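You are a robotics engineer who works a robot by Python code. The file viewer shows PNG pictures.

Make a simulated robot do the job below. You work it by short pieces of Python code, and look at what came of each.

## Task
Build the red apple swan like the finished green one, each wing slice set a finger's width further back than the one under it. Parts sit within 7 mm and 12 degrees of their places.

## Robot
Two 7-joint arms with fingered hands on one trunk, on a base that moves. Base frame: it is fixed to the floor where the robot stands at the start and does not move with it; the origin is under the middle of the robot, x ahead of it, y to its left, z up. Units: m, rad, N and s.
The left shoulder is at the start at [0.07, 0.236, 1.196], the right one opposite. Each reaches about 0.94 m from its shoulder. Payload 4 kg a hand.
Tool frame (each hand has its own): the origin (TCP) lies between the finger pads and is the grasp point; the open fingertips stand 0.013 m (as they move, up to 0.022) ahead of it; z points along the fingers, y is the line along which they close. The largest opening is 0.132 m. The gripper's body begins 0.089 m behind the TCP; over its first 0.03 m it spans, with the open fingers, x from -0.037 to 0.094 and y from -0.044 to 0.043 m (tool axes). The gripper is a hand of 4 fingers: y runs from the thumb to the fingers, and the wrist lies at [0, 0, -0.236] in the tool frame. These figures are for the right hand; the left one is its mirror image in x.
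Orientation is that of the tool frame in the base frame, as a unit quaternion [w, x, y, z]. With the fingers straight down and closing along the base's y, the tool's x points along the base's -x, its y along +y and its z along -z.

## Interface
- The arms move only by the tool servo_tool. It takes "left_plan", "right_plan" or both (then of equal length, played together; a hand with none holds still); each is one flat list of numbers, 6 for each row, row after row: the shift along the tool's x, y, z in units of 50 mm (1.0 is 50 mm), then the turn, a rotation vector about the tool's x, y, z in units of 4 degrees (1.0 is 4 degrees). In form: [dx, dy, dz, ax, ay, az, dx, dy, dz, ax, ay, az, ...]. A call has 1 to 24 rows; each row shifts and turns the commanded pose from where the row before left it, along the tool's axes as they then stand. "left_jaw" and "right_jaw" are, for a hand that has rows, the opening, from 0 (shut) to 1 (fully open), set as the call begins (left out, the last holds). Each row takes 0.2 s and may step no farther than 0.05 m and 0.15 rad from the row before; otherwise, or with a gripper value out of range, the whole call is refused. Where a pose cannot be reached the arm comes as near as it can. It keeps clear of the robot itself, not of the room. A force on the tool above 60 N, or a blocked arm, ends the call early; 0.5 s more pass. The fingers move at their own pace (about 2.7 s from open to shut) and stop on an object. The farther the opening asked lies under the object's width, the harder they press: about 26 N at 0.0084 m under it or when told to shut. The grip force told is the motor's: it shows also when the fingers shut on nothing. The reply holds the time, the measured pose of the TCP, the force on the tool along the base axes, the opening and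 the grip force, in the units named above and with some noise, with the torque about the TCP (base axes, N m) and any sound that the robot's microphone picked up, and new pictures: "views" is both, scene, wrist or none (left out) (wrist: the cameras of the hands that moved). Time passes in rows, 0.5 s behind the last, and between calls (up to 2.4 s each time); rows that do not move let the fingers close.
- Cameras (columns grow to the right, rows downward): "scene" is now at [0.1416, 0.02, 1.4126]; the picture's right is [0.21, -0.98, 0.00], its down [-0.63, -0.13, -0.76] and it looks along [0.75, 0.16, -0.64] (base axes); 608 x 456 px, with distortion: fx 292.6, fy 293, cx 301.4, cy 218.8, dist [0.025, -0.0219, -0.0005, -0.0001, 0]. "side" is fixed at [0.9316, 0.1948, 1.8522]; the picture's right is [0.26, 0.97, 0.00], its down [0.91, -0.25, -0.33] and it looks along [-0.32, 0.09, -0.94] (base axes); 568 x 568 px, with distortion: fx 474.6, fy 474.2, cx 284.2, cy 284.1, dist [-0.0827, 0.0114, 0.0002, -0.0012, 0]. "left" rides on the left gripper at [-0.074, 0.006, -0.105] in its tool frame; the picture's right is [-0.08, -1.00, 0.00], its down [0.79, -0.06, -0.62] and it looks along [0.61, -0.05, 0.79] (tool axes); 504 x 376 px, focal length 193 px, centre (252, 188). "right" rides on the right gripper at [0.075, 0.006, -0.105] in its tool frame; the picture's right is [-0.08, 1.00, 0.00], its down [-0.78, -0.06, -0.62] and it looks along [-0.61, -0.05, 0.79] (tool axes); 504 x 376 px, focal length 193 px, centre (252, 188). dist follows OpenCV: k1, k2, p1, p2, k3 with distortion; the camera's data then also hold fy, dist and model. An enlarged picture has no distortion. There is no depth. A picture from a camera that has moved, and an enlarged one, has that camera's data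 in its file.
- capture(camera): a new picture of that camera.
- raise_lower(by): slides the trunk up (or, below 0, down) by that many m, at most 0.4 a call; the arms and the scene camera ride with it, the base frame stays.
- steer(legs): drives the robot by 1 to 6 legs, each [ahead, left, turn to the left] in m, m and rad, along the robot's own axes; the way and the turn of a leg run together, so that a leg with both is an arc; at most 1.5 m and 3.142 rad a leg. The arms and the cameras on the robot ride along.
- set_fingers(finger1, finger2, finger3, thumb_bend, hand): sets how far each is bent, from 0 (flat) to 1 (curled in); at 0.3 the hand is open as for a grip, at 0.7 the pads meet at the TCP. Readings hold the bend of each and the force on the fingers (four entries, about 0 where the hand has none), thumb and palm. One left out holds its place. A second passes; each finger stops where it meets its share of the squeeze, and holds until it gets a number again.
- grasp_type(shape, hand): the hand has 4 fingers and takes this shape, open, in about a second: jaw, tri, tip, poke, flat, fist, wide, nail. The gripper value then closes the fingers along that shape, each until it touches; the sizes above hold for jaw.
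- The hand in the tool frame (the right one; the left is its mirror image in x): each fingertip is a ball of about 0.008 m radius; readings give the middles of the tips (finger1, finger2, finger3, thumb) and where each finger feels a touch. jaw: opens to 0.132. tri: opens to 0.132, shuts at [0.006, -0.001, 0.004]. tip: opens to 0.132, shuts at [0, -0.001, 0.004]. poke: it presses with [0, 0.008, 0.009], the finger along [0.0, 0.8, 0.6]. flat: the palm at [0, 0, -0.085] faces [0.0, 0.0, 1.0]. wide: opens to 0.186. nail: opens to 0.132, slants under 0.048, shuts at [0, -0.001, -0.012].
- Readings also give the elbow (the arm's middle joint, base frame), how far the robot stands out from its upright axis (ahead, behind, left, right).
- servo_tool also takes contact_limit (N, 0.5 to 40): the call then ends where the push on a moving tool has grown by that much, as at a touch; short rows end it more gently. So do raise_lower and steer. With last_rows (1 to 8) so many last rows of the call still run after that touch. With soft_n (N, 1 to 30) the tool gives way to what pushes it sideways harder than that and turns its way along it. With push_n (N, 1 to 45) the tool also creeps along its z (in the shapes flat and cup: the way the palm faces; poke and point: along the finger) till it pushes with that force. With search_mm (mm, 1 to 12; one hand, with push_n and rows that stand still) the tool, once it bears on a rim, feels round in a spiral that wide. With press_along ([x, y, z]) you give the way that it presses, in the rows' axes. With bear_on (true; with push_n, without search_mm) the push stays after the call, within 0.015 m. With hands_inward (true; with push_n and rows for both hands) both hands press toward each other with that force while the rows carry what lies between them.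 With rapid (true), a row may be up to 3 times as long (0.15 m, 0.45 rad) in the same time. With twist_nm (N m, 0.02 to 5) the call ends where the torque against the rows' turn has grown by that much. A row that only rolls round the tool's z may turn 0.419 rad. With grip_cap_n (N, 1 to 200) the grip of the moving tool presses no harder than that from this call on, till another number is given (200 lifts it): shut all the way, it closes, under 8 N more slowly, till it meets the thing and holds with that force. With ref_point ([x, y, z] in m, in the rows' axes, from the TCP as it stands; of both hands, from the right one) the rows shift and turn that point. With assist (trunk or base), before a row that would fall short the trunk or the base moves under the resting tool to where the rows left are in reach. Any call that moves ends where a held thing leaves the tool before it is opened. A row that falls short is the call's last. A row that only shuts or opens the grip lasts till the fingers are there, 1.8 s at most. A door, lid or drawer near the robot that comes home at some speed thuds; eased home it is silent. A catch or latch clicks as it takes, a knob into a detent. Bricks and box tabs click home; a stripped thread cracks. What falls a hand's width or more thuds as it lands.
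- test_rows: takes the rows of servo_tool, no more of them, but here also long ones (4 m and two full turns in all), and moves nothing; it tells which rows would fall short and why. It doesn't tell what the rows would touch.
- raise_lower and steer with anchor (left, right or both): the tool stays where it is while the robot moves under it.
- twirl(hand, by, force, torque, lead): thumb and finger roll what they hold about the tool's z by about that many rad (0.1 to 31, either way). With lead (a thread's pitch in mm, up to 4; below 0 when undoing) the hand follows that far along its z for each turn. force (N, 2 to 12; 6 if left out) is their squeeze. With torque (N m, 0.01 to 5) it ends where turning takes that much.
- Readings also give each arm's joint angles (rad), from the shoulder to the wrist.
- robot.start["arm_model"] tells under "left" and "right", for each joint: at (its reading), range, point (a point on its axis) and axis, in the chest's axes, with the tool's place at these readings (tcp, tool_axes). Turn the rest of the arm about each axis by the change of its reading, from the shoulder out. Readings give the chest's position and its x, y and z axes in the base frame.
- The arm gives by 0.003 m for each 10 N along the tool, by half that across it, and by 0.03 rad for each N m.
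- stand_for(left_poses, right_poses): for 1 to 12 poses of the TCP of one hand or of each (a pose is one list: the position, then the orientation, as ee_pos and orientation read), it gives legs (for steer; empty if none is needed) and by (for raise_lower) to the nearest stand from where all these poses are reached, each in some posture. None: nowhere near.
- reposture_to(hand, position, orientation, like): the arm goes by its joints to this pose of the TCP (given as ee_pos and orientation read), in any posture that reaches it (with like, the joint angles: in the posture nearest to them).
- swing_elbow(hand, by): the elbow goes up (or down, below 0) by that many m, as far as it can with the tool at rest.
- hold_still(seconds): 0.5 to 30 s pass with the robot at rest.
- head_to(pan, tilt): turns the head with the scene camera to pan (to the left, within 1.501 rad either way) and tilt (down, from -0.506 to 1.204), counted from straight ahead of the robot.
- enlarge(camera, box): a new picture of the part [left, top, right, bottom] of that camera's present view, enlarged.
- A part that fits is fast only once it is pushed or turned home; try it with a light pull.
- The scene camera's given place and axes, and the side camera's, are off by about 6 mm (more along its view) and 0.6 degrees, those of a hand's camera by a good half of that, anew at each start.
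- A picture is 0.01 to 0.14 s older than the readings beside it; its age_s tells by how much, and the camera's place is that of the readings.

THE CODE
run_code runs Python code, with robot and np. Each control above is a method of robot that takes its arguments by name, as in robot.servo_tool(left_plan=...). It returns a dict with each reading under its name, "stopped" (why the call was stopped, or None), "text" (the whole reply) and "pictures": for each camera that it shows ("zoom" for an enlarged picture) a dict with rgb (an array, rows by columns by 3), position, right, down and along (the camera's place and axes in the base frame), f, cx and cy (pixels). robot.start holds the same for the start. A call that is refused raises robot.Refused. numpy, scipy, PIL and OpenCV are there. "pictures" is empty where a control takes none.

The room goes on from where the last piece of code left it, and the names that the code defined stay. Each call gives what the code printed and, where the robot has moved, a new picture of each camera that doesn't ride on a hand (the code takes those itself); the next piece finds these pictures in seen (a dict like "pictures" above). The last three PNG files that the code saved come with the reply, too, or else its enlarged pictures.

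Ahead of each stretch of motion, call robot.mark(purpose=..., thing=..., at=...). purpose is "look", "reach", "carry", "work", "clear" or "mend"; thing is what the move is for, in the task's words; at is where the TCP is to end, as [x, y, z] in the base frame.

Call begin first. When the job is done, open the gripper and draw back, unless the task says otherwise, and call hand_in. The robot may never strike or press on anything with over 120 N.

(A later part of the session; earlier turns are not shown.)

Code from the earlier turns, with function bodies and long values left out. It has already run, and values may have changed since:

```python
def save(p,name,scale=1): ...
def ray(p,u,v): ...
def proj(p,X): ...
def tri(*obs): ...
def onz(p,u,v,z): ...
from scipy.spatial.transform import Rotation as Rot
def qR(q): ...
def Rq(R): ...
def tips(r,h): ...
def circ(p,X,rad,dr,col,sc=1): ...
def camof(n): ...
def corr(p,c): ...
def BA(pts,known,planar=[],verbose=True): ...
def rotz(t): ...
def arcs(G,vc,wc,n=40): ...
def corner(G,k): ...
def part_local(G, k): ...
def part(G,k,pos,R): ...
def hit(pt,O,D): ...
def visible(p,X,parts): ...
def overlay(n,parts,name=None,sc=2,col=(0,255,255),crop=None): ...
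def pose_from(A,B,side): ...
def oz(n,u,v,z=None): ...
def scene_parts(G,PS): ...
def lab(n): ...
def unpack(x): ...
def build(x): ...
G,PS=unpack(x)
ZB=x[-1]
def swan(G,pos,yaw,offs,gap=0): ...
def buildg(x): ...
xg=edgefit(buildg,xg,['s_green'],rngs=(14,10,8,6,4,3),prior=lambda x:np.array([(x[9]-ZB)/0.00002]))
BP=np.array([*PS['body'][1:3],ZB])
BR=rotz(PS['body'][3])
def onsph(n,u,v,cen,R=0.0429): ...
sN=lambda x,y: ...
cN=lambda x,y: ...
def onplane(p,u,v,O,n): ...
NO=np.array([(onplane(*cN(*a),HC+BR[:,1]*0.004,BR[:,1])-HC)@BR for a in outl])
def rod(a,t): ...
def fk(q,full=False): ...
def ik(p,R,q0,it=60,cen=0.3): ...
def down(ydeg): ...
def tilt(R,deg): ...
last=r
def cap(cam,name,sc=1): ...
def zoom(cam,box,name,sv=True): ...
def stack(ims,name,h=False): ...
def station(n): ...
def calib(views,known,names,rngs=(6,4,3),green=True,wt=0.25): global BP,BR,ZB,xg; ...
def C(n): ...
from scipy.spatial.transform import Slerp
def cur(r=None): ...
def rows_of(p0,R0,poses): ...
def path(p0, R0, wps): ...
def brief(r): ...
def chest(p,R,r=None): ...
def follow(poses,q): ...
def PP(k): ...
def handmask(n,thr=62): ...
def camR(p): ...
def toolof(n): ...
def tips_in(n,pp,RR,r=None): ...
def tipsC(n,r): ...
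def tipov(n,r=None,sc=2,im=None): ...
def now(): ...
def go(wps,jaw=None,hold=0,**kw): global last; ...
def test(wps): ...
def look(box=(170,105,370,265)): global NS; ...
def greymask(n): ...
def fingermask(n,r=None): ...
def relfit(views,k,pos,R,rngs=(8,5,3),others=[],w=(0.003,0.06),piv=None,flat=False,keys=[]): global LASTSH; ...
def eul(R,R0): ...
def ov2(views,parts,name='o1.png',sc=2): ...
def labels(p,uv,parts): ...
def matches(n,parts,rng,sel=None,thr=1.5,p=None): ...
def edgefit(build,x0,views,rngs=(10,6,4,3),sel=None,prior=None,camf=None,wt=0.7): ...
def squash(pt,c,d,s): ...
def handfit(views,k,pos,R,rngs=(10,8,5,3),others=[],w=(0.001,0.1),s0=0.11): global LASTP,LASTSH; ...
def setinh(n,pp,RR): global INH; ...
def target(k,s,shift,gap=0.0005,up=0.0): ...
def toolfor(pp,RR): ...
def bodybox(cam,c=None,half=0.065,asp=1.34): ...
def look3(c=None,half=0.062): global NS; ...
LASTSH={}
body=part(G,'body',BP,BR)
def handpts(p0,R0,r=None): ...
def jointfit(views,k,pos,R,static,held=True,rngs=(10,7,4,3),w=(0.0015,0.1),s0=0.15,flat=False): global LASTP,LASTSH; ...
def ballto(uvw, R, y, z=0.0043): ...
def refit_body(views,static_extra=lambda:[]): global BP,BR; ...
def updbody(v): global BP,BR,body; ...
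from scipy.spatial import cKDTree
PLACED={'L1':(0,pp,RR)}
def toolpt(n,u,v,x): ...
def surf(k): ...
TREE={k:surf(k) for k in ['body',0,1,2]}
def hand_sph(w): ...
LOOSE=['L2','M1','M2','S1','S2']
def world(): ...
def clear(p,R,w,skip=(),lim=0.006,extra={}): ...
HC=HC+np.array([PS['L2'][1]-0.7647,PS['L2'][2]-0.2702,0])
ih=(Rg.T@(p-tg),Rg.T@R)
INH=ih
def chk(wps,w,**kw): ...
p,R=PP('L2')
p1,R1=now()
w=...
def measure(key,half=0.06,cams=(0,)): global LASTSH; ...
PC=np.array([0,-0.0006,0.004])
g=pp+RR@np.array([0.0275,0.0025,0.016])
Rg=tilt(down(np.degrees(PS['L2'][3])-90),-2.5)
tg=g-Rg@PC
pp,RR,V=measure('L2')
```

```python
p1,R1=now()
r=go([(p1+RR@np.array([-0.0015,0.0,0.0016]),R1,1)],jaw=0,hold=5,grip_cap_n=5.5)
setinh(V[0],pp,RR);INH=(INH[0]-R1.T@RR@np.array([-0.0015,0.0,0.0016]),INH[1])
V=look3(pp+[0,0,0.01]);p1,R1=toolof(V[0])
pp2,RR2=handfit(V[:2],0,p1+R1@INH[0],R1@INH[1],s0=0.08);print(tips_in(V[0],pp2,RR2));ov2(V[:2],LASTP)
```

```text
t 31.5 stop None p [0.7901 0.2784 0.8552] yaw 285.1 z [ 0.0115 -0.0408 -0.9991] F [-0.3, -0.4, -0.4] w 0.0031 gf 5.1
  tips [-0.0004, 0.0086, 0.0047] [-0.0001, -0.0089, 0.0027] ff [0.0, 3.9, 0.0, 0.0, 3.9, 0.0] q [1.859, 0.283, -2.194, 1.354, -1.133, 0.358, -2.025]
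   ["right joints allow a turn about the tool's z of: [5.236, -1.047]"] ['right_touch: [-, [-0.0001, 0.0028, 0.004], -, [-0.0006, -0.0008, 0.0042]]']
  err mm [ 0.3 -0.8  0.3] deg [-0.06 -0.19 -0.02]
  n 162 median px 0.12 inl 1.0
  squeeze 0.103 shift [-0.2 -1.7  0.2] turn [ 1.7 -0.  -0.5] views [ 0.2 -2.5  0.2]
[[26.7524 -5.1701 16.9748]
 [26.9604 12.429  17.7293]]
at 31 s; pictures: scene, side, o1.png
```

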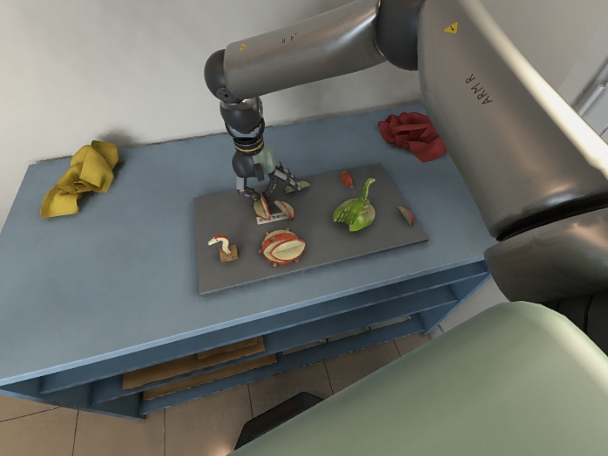

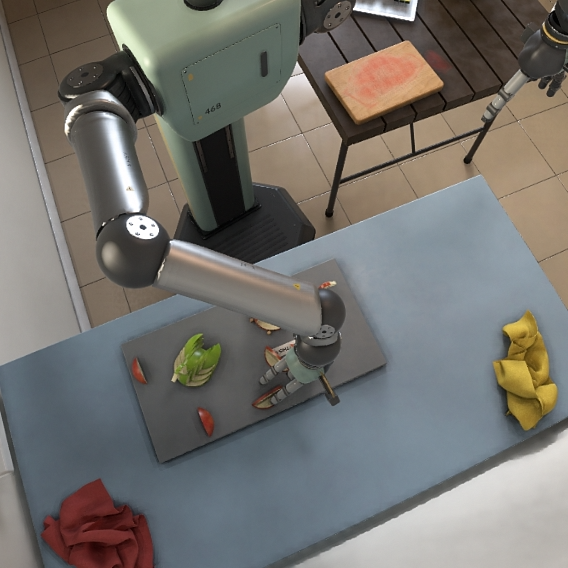

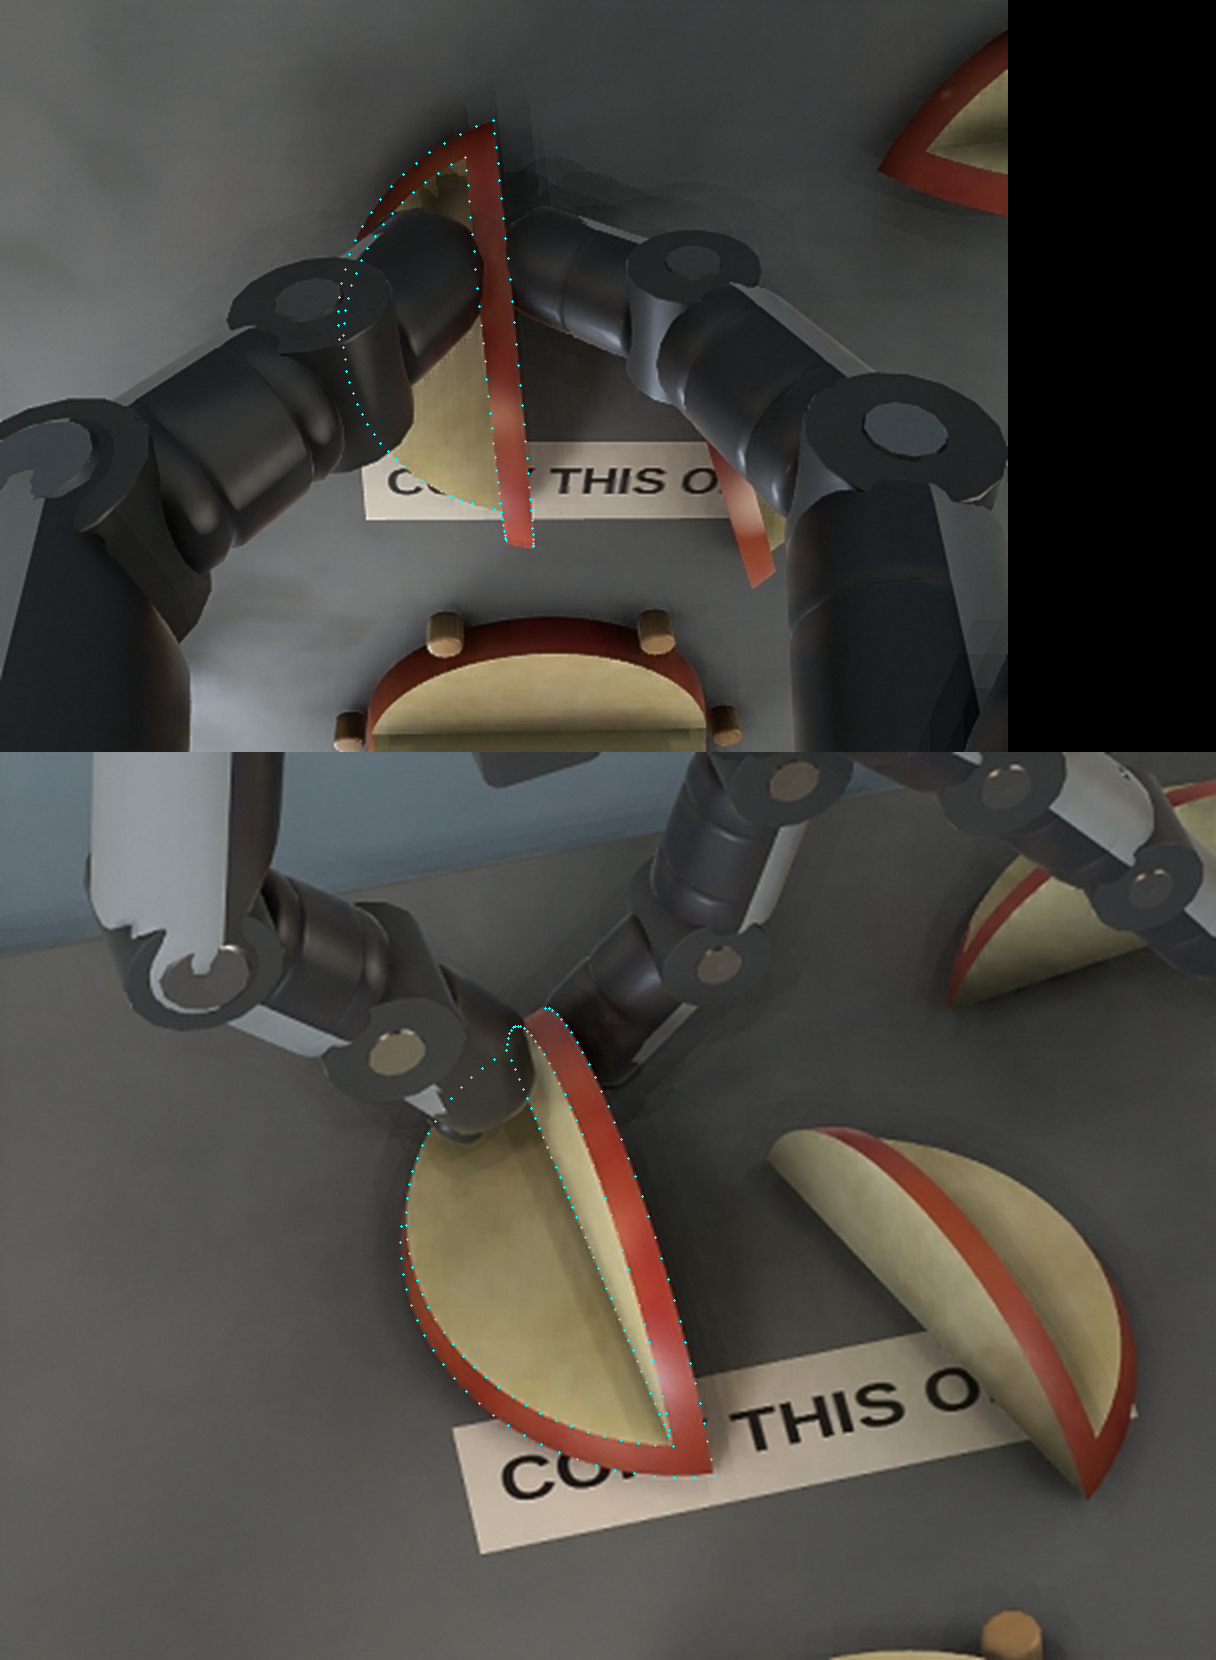

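```python
setinh(V[0],pp2,RR2);LOOSE.remove('L2')
def heldclear(k,p,R,lim=0.006,skip=()):
    pp_,RR_=p+R@INH[0],R@INH[1];X=TREE[k].data[::7]@RR_.T+pp_;o={}
    for key,(kk,a,b) in world().items():
        if key in skip or np.linalg.norm(a-pp_)>0.1: continue
        d=TREE[kk].query((X-a)@b,distance_upper_bound=0.01)[0].min()
        if d<lim: o[key]=round(d*1000,1)
    return o
def chk(wps,w,k=None,**kw):
    p0,R0=now();o={}
    for i,(p_,R_) in enumerate(path(p0,R0,wps)):
        c=clear(p_,R_,w,**kw)
        if k is not None: c.update({'held-'+a:('',b) for a,b in heldclear(k,p_,R_).items()})
        for kk,v in c.items():
            if kk not in o or v[1]<o[kk][1]: o[kk]=(v[0],float(v[1]),i)
    print('  clearance',o)
p0,R0=now();ph,Rh=toolfor(*target(0,-1,0.026,0.005,0.012));pf,Rf=toolfor(*target(0,-1,0.025));print(clear(pf,Rf,0.001),clear(pf,Rf,0.009))
top=ZB+0.068;Rm=Slerp([0,1],Rot.from_matrix([R0,Rh]))
w=[(p0+[0,0,0.010],R0,2),(np.array([p0[0]-0.003,p0[1]-0.004,top-0.008]),Rm(0.05).as_matrix(),2),(np.array([(p0[0]+ph[0])/2+0.012,(p0[1]+ph[1])/2-0.012,top]),Rm(0.55).as_matrix(),7),(np.array([ph[0]+0.006,ph[1]-0.001,top-0.008]),Rh,6),(ph,Rh,3)]
chk(w,0.001,0)
```

```text
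{'L1': ('flnk', np.float64(4.1))} {'L1': ('flnk', np.float64(2.1))}
  clearance {'held-body': ('', 5.0, 19)}
at 31 s; pictures: none, as the robot has not moved
```

```python
robot.mark(purpose='carry',thing='second large red wing slice',at=[float(a) for a in pf])
r=go(w)
def statics(): return [body]+[part(G,*v) for v in PLACED.values()]
V=look3();p1,R1=toolof(V[0])
pp,RR=jointfit(V,0,p1+R1@INH[0],R1@INH[1],statics())
SH=LASTSH[V[0]];setinh(V[0],pp-SH,RR);print(tips_in(V[0],pp-SH,RR));ov2(V[:2],LASTP)
```

```text
t 36.0 stop None p [0.6714 0.1908 0.8764] yaw 188.9 z [-0.0744 -0.01   -0.9972] F [-0.1, 0.5, 1.1] w 0.0031 gf 5.3
  tips [-0.0004, 0.0086, 0.0047] [-0.0001, -0.0089, 0.0027] ff [0.0, 3.8, 0.0, 0.0, 3.9, 0.0] q [1.939, 0.66, -2.087, 1.941, -1.215, 0.241, -0.176]
   ["right joints allow a turn about the tool's z of: [3.142, -2.967]"] ['right_touch: [-, [-0.0004, 0.0034, 0.0036], -, [0.0, -0.001, 0.0039]]']
  err mm [ 1.2  0.5 -0.2] deg [0.03 0.14 0.34]
  n 486 median px 0.13 inl 0.99
  squeeze 0.147 views [ 0.4  0.8 -0.   0.8 -0.8  0.7 -0.  -0.  -0. ] 
  in body frame [-26.3 -15.5  20.6] turn [-0.1 -2.7  0.4]
[[26.218  -5.1414 16.0225]
 [26.4759 12.4577 16.7611]]
at 36 s; pictures: scene, side, o1.png
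```

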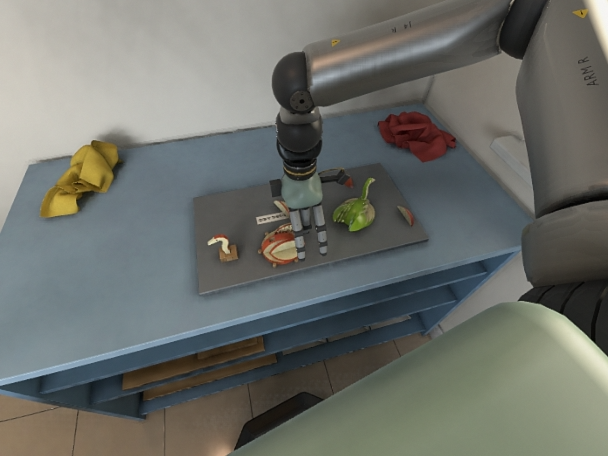

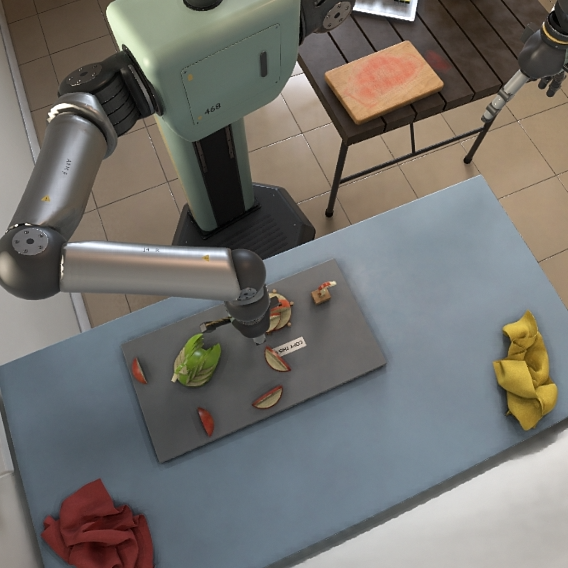

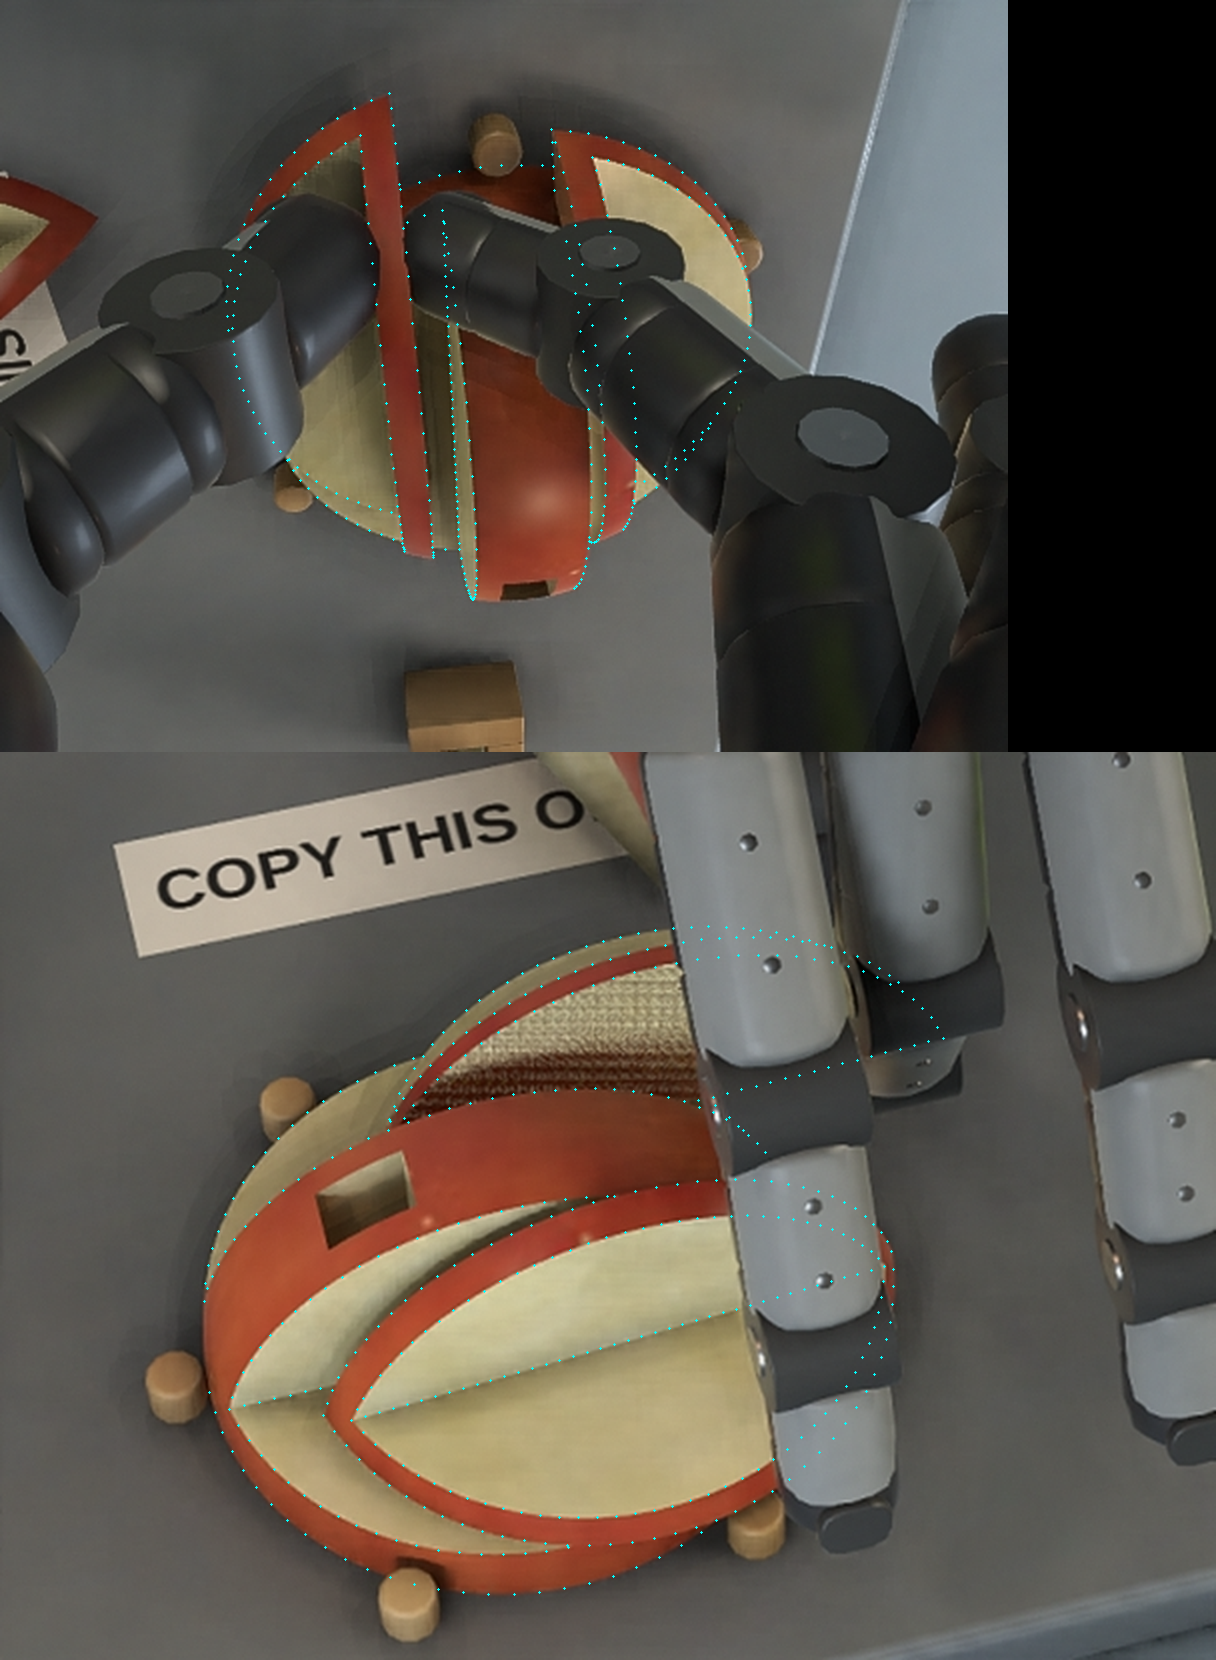

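```python
def setdown(k,s,shift,gap=0.0008,up=0.0,mid=(0.002,0.004),lim=2.5):
    global V,pp,RR,SH
    pf,Rf=toolfor(*target(k,s,shift,gap,up));pf=pf-SH;pm,_=toolfor(*target(k,s,shift,gap+mid[0],mid[1]));pm=pm-SH
    print('  end clearance',clear(pf+SH,Rf,0.001),clear(pf+SH,Rf,0.009))
    go([(pm,Rf,3),(pf,Rf,3)],contact_limit=lim)
    V=look3();p1,R1=toolof(V[0])
    pp,RR=jointfit(V,k,p1+SH+R1@INH[0],R1@INH[1],statics());ov2(V[:2],LASTP)
    SH=LASTSH[V[0]];print('  tips',((tipsC(V[0],last)[[1,3]]+SH-BP)@BR*1000).round(1).tolist())
setdown(0,-1,0.025)
```

```text
end clearance {'L1': ('flnk', np.float64(3.7))} {'L1': ('flnk', np.float64(1.5))}
t 37.5 stop None p [0.6654 0.1902 0.8654] yaw 188.6 z [-0.0751  0.0383 -0.9964] F [-0.5, -1.2, -0.3] w 0.0031 gf 5.6
  tips [-0.0004, 0.0086, 0.0047] [-0.0001, -0.0089, 0.0027] ff [0.1, 3.8, 0.1, 0.0, 3.9, 0.0] q [1.911, 0.707, -2.086, 1.974, -1.171, 0.201, -0.178]
   ["right joints allow a turn about the tool's z of: [3.142, -2.967]"] ['right_touch: [-, [-0.0002, 0.0032, 0.0041], -, [0.0001, -0.0016, 0.0046]]']
  err mm [ 0.7  0.1 -0.1] deg [-0.   -0.19  0.03]
  n 499 median px 0.14 inl 0.99
  squeeze 0.145 views [-0.6  0.9  1.   0.7 -0.7  0.7  0.  -0.   0.2] 
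  in body frame [-24.8  -9.7   9.7] turn [ 0.2 -0.1  0.1]
  tips [[-51.0, -4.5, 25.9], [-51.3, -22.1, 26.7]]
at 38 s; pictures: scene, side, o1.png
```

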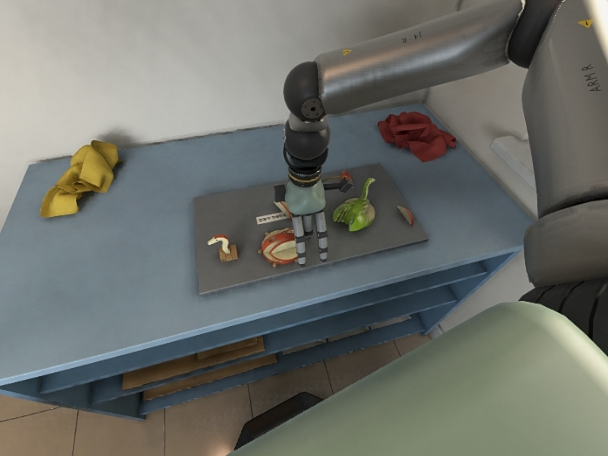

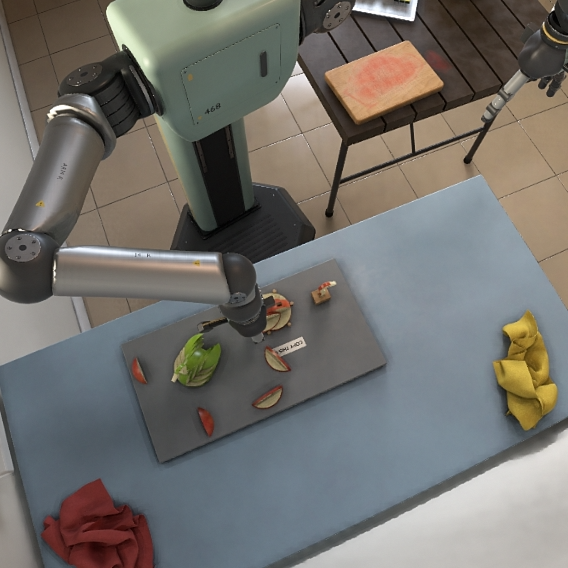

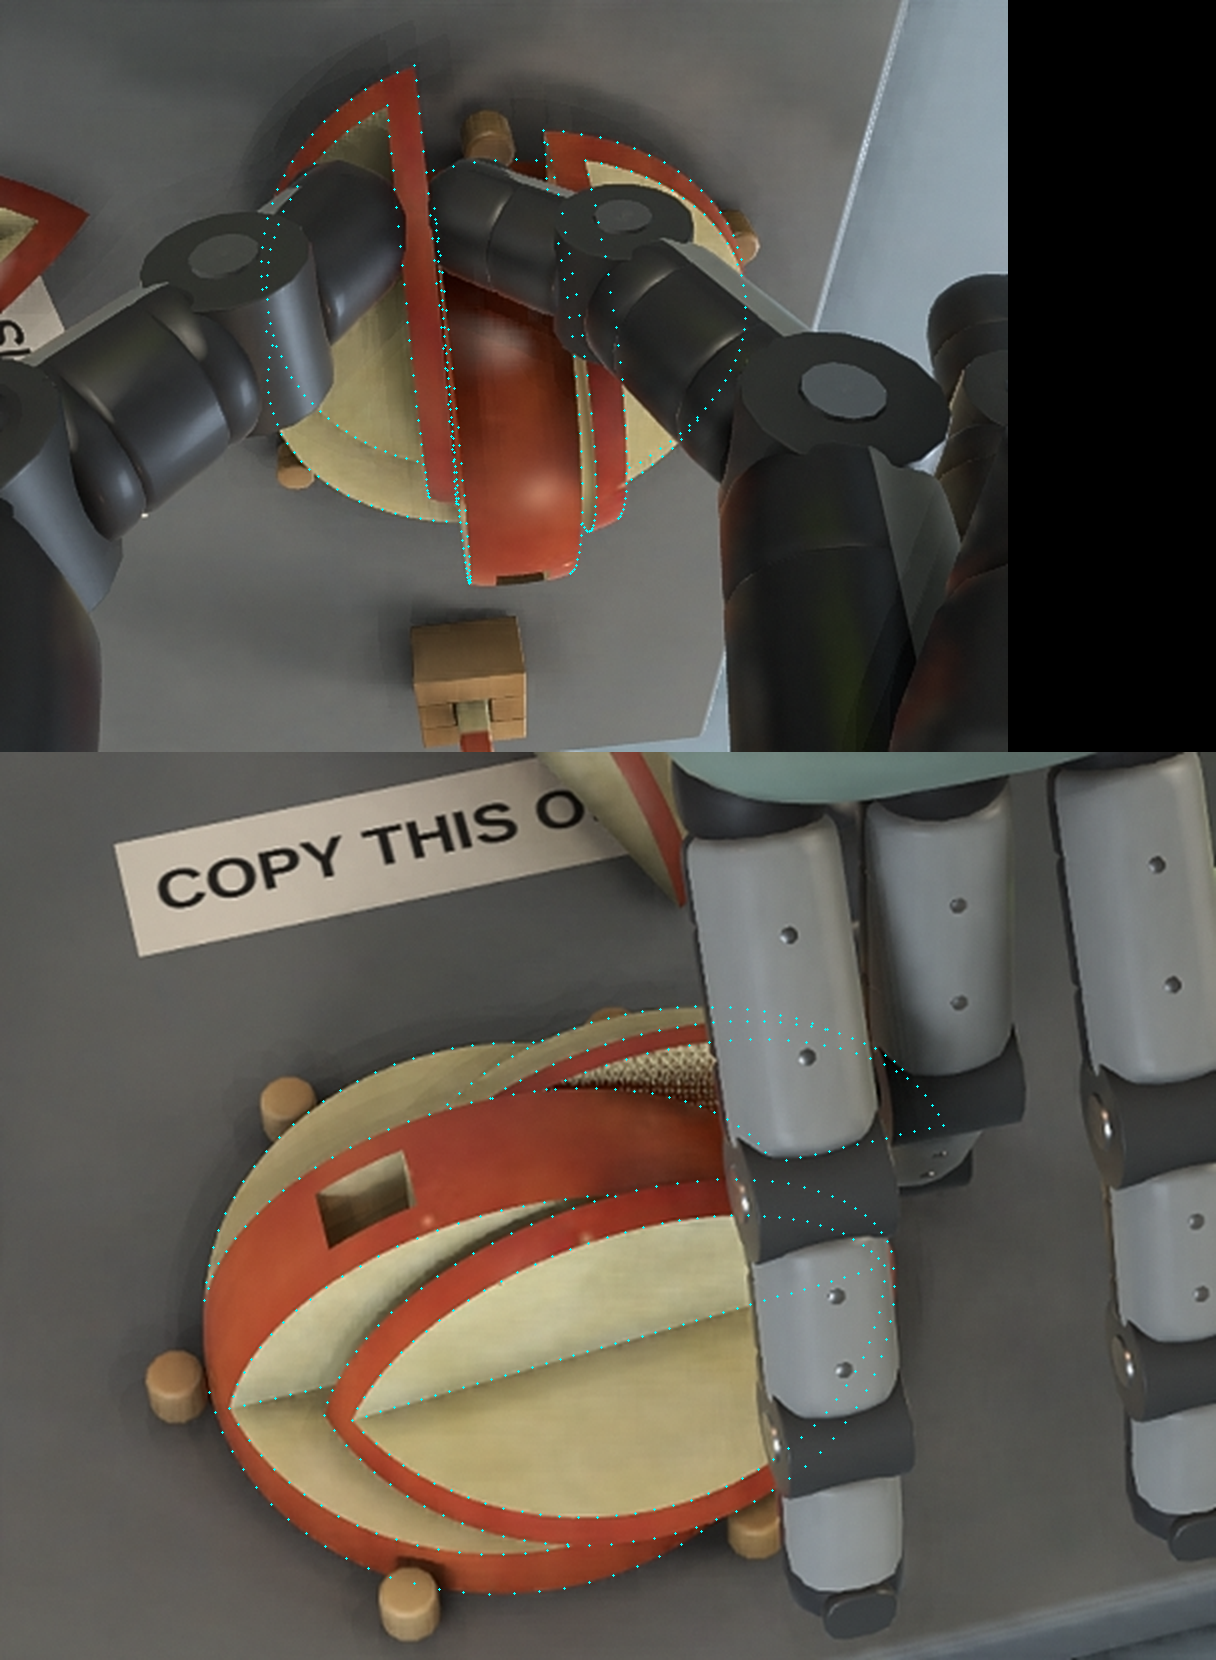

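```python
def pushpose(k,s,shift,vc,wc,yaw,back=0.0,gap=0.0007,thumb=None,tl=-2.5):
    thumb=(s<0) if thumb is None else thumb;r_=0.0093 if thumb else 0.0082;f=(G['a']+r_)/G['a']
    uc=-np.sqrt(G['a']**2-vc**2-wc**2);ball=BP+BR@np.array([uc*f-shift-back,s*(vc*f+gap),wc*f])
    R=tilt(down(np.degrees(PS['body'][3])+90+yaw),tl);return ball-R@(np.array([0,-0.0145,0.0035]) if thumb else np.array([0,0.0132,0.0048])),R
def Rmid(Ra,Rb,t): return Slerp([0,1],Rot.from_matrix([Ra,Rb]))(t).as_matrix()
PLACED['L2']=(0,*target(0,-1,0.0248,0.0007))
p1,R1=now();ps,Rs=pushpose(0,-1,0.0248,0.019,0.0125,22,back=0.004);pe_,_=pushpose(0,-1,0.012,0.019,0.0125,22)
print('end of push',clear(pe_,Rs,0.0095,extra={'L2':(0,*target(0,-1,0.012,0.0007))}))
ps=ps-SH
w=[(p1,R1,3),(p1+BR@np.array([-0.012,0,0.001]),R1,2),(np.array([*(p1+BR@np.array([-0.024,0.001,0]))[:2],p1[2]-0.003]),Rmid(R1,Rs,0.6),2),(ps,Rs,2)]
chk(w,0.0095)
robot.mark(purpose='work',thing='second large red wing slice',at=[float(a) for a in pe_])
r=go(w,jaw=0.08)
def seat(key,k,s,shift,gap=0.0007):
    global V,pp,RR,SH
    V=look3();PLACED.pop(key,None)
    pp,RR=jointfit(V,k,*target(k,s,shift,gap),statics(),held=False,flat=True,w=(0.003,0.1));PLACED[key]=(k,pp,RR);ov2(V[:2],LASTP)
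    SH=LASTSH[V[0]];print('  tips',((tipsC(V[0],last)[[1,3]]+SH-BP)@BR*1000).round(1).tolist())
seat('L2',0,-1,0.0248)
```

```text
end of push {'L2': ('ttip', np.float64(0.1))}
  clearance {'L1': ('flnk', 2.0, 0), 'L2': ('ftip', 0.3, 3), 'board': ('ttip', 5.4, 8)}
t 40.5 stop None p [0.6665 0.1634 0.8537] yaw 210.1 z [-0.0462 -0.0241 -0.9986] F [0.0, 0.1, -0.3] w 0.0108 gf 0.0
  tips [-0.0005, 0.012, 0.0051] [0.0003, -0.0144, 0.0032] ff [0.0, 0.1, 0.0, 0.1, 0.0, 0.0] q [1.941, 0.709, -2.159, 2.004, -1.173, 0.159, -0.55]
   ["right joints allow a turn about the tool's z of: [3.491, -2.443]"] []
  err mm [-1.2 -0.2  1.3] deg [-0.07  0.58 -0.12]
  n 723 median px 0.16 inl 1.0
  squeeze 0.15 views [ 0.6  0.7  0.3  0.9 -0.8  0.5 -0.   0.  -0.1] 
  in body frame [-25.  -10.    9.1] turn [-0.  -0.   0.2]
  tips [[-82.9, 1.1, 15.5], [-73.8, -23.8, 16.0]]
at 40 s; pictures: scene, side, o1.png
```

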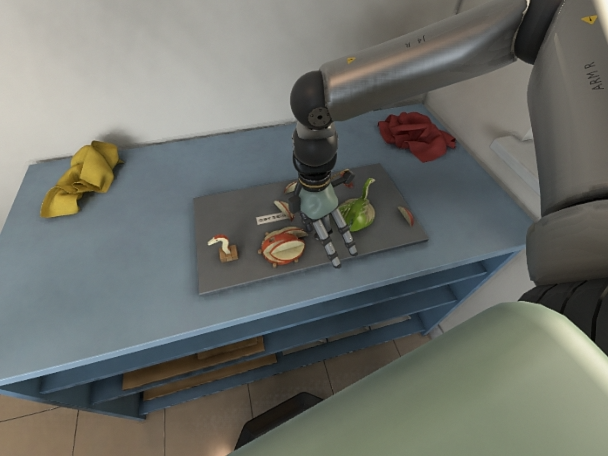

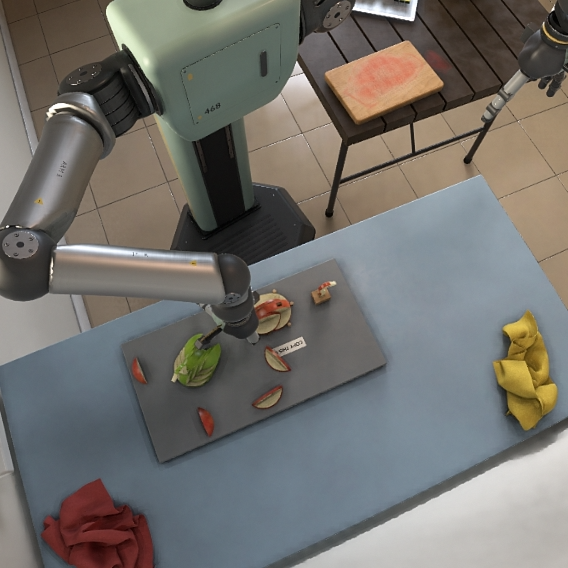

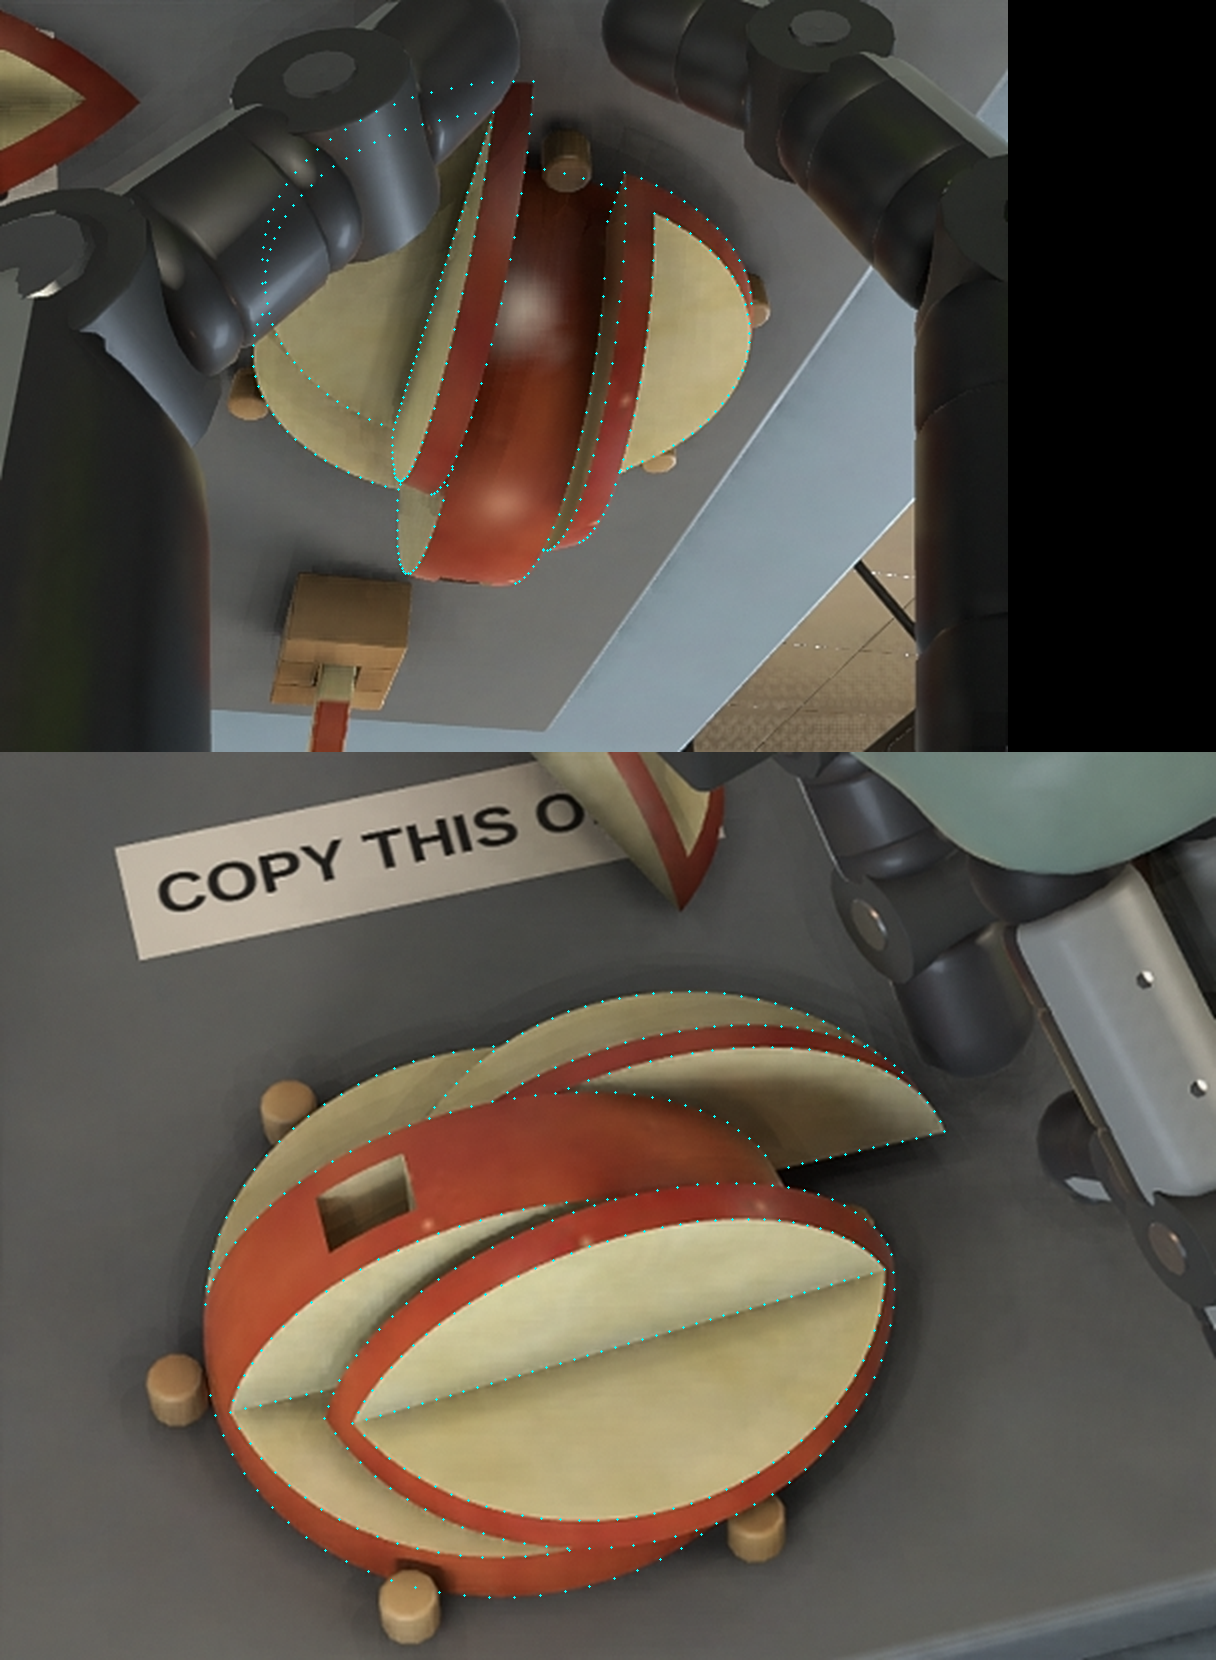

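```python
p1,R1=now()
r=go([(p1+BR@np.array([0.0177,-0.0002,-0.0005]),R1,6)],hold=1)
V=look3();updbody(V[2])
seat('L2',0,-1,0.0125)
```

```text
t 42.0 stop None p [0.6644 0.1801 0.8528] yaw 209.8 z [-0.0445 -0.025  -0.9987] F [-0.1, 0.5, -0.8] w 0.0108 gf 0.1
  tips [-0.0005, 0.012, 0.0051] [0.0003, -0.0144, 0.0032] ff [0.0, 0.0, 0.0, 0.0, 0.0, 0.0] q [1.923, 0.663, -2.138, 1.986, -1.171, 0.164, -0.513]
   ["right joints allow a turn about the tool's z of: [3.491, -2.618]"] []
  err mm [ 0.6 -0.  -0.1] deg [-0.11 -0.13 -0.17]
  n 73 median px 0.14 inl 0.99
  body moved [ 0.01 -0.    0.03]
  n 636 median px 0.13 inl 1.0
  squeeze 0.15 views [-0.2  0.7  0.8  0.9 -0.8  0.5  0.2  0.2  0.3] 
  in body frame [-11.2  -9.9   9.1] turn [ 0.  -0.1 -1.9]
  tips [[-65.1, 1.2, 15.3], [-56.1, -23.7, 15.8]]
at 42 s; pictures: scene, side, o1.png
```

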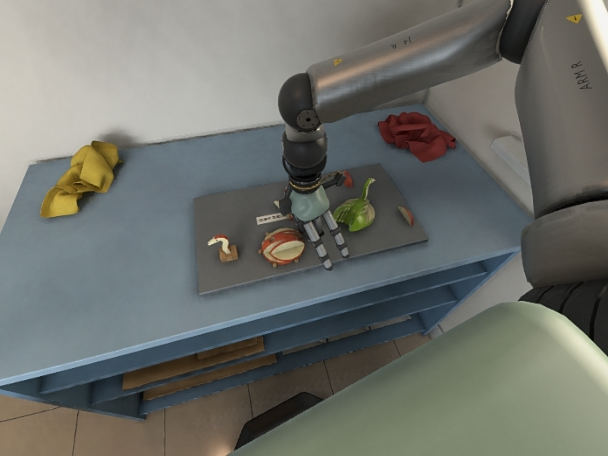

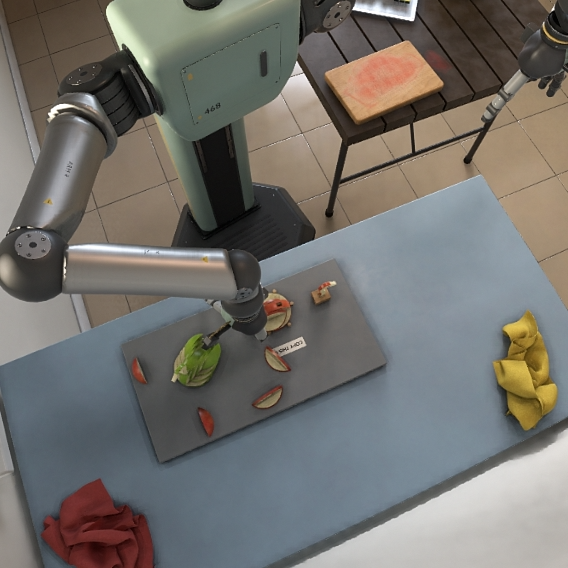

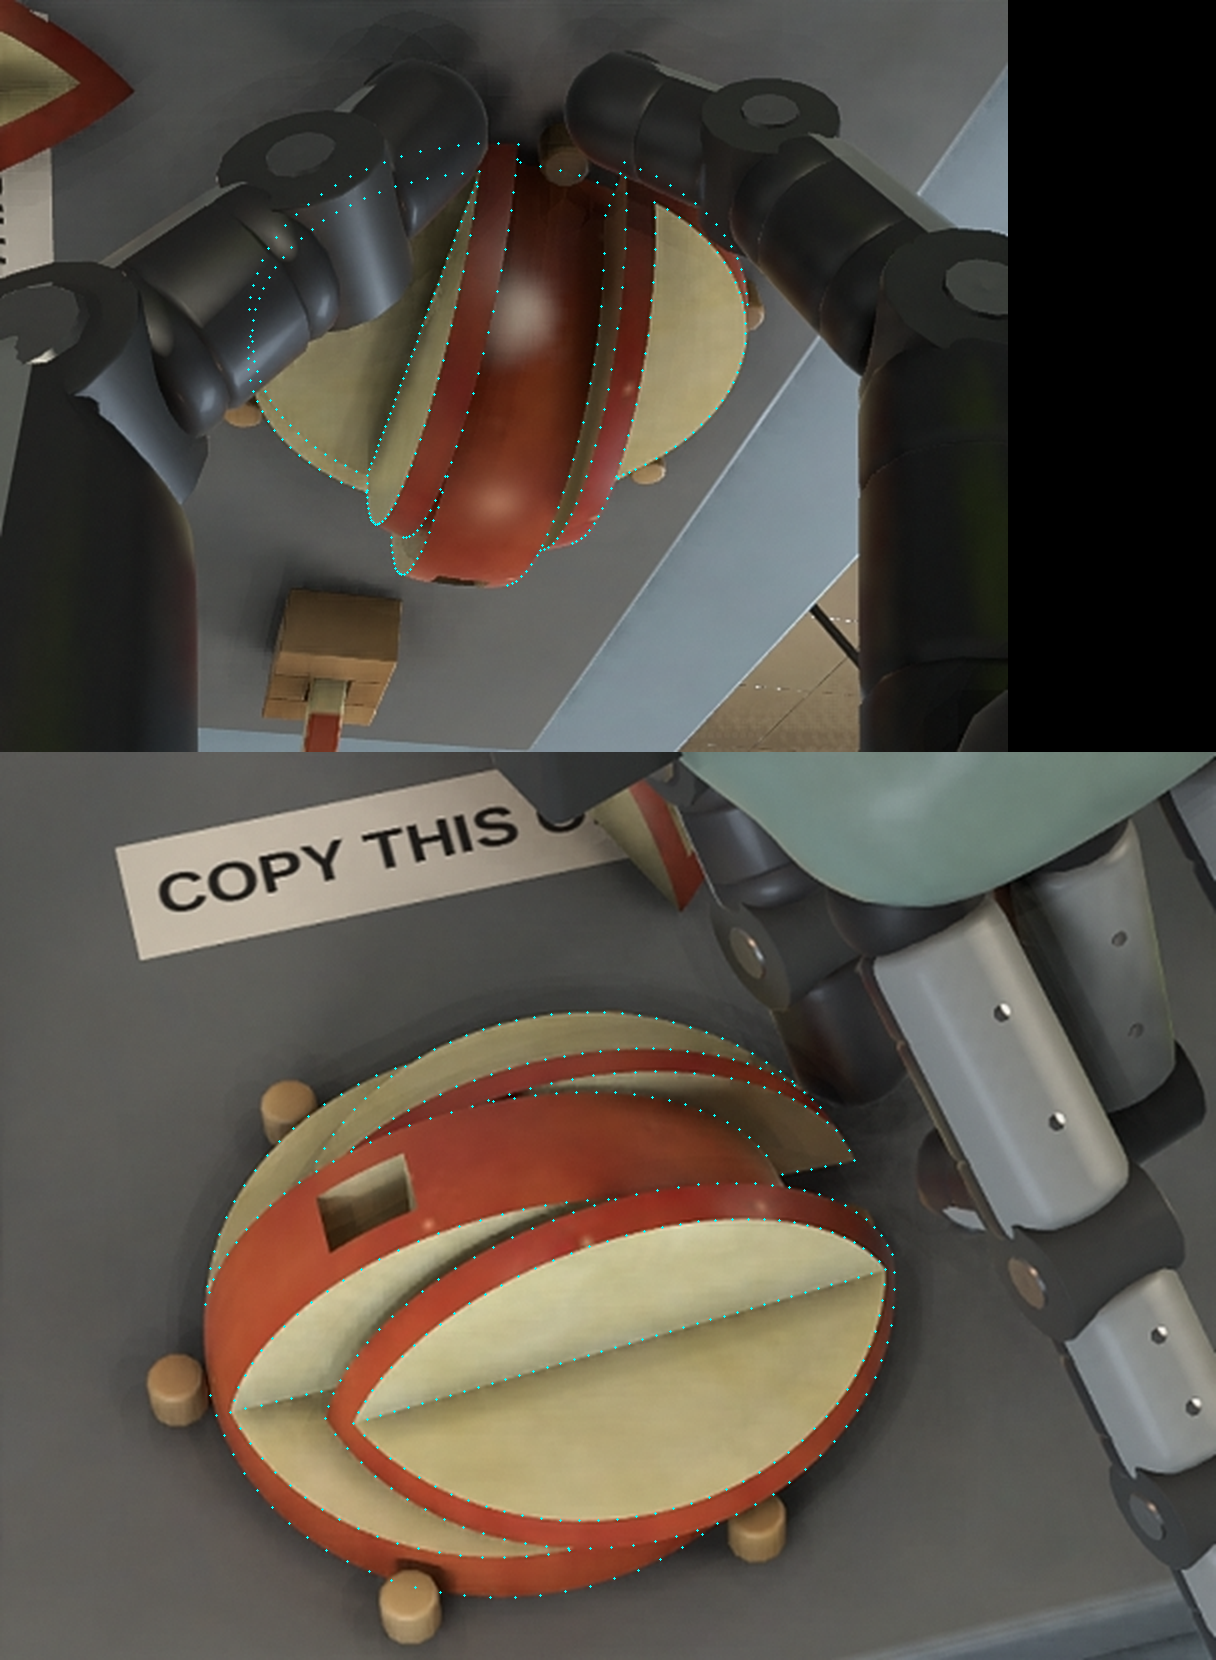

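```python
def grip(key,s,u,h,tl=-2.5,pose=None):
    p,R=pose or PP(key);g=p+R@np.array([-s*u,0.0025,h]);yaw=np.degrees(np.arctan2(R[1,0],R[0,0]))+90*s;Rg=tilt(down(yaw),tl);return g-Rg@PC,Rg
tg,Rg=grip('M1',1,0.019,0.0155);print(clear(tg,Rg,0.0165))
p1,R1=now()
w=[(p1+BR@np.array([-0.005,0,0.003]),R1,1),(p1+BR@np.array([-0.006,-0.004,0.045]),Rmid(R1,Rg,0.08),2),((p1+tg)/2+[0.005,-0.005,0.058],Rmid(R1,Rg,0.54),6),(tg+[-0.002,-0.002,0.042],Rg,6),(tg+[0,0,0.024],Rg,2)]
chk(w,0.017)
robot.mark(purpose='reach',thing='medium red wing slice',at=[float(a) for a in tg])
r=go(w,jaw=0.125)
pp,RR,V=measure('M1');print(tips_in(V[0],pp,RR))
```

```text
{'M1': ('ftip', np.float64(2.2))}
  clearance {}
t 45.7 stop None p [0.7658 0.2374 0.8781] yaw 300.6 z [ 0.026  -0.0344 -0.9991] F [0.4, 1.0, 0.1] w 0.0165 gf 0.0
  tips [-0.0008, 0.0175, 0.0046] [-0.0002, -0.0178, 0.0045] ff [0.0, 0.1, 0.0, 0.1, 0.1, 0.0] q [1.962, 0.422, -2.211, 1.595, -1.121, 0.312, -2.232]
   ["right joints allow a turn about the tool's z of: [5.236, -0.873]"] []
  err mm [-1.   0.8  0.7] deg [ 0.13 -0.08  0.25]
  n 102 median px 0.13 inl 1.0
  offset [-0.4 -1.1  0.4 -0. ]
[[-18.644   18.6693  39.9685]
 [-19.0773 -16.6058  38.5751]]
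at 46 s; pictures: scene, side, o1.png
```

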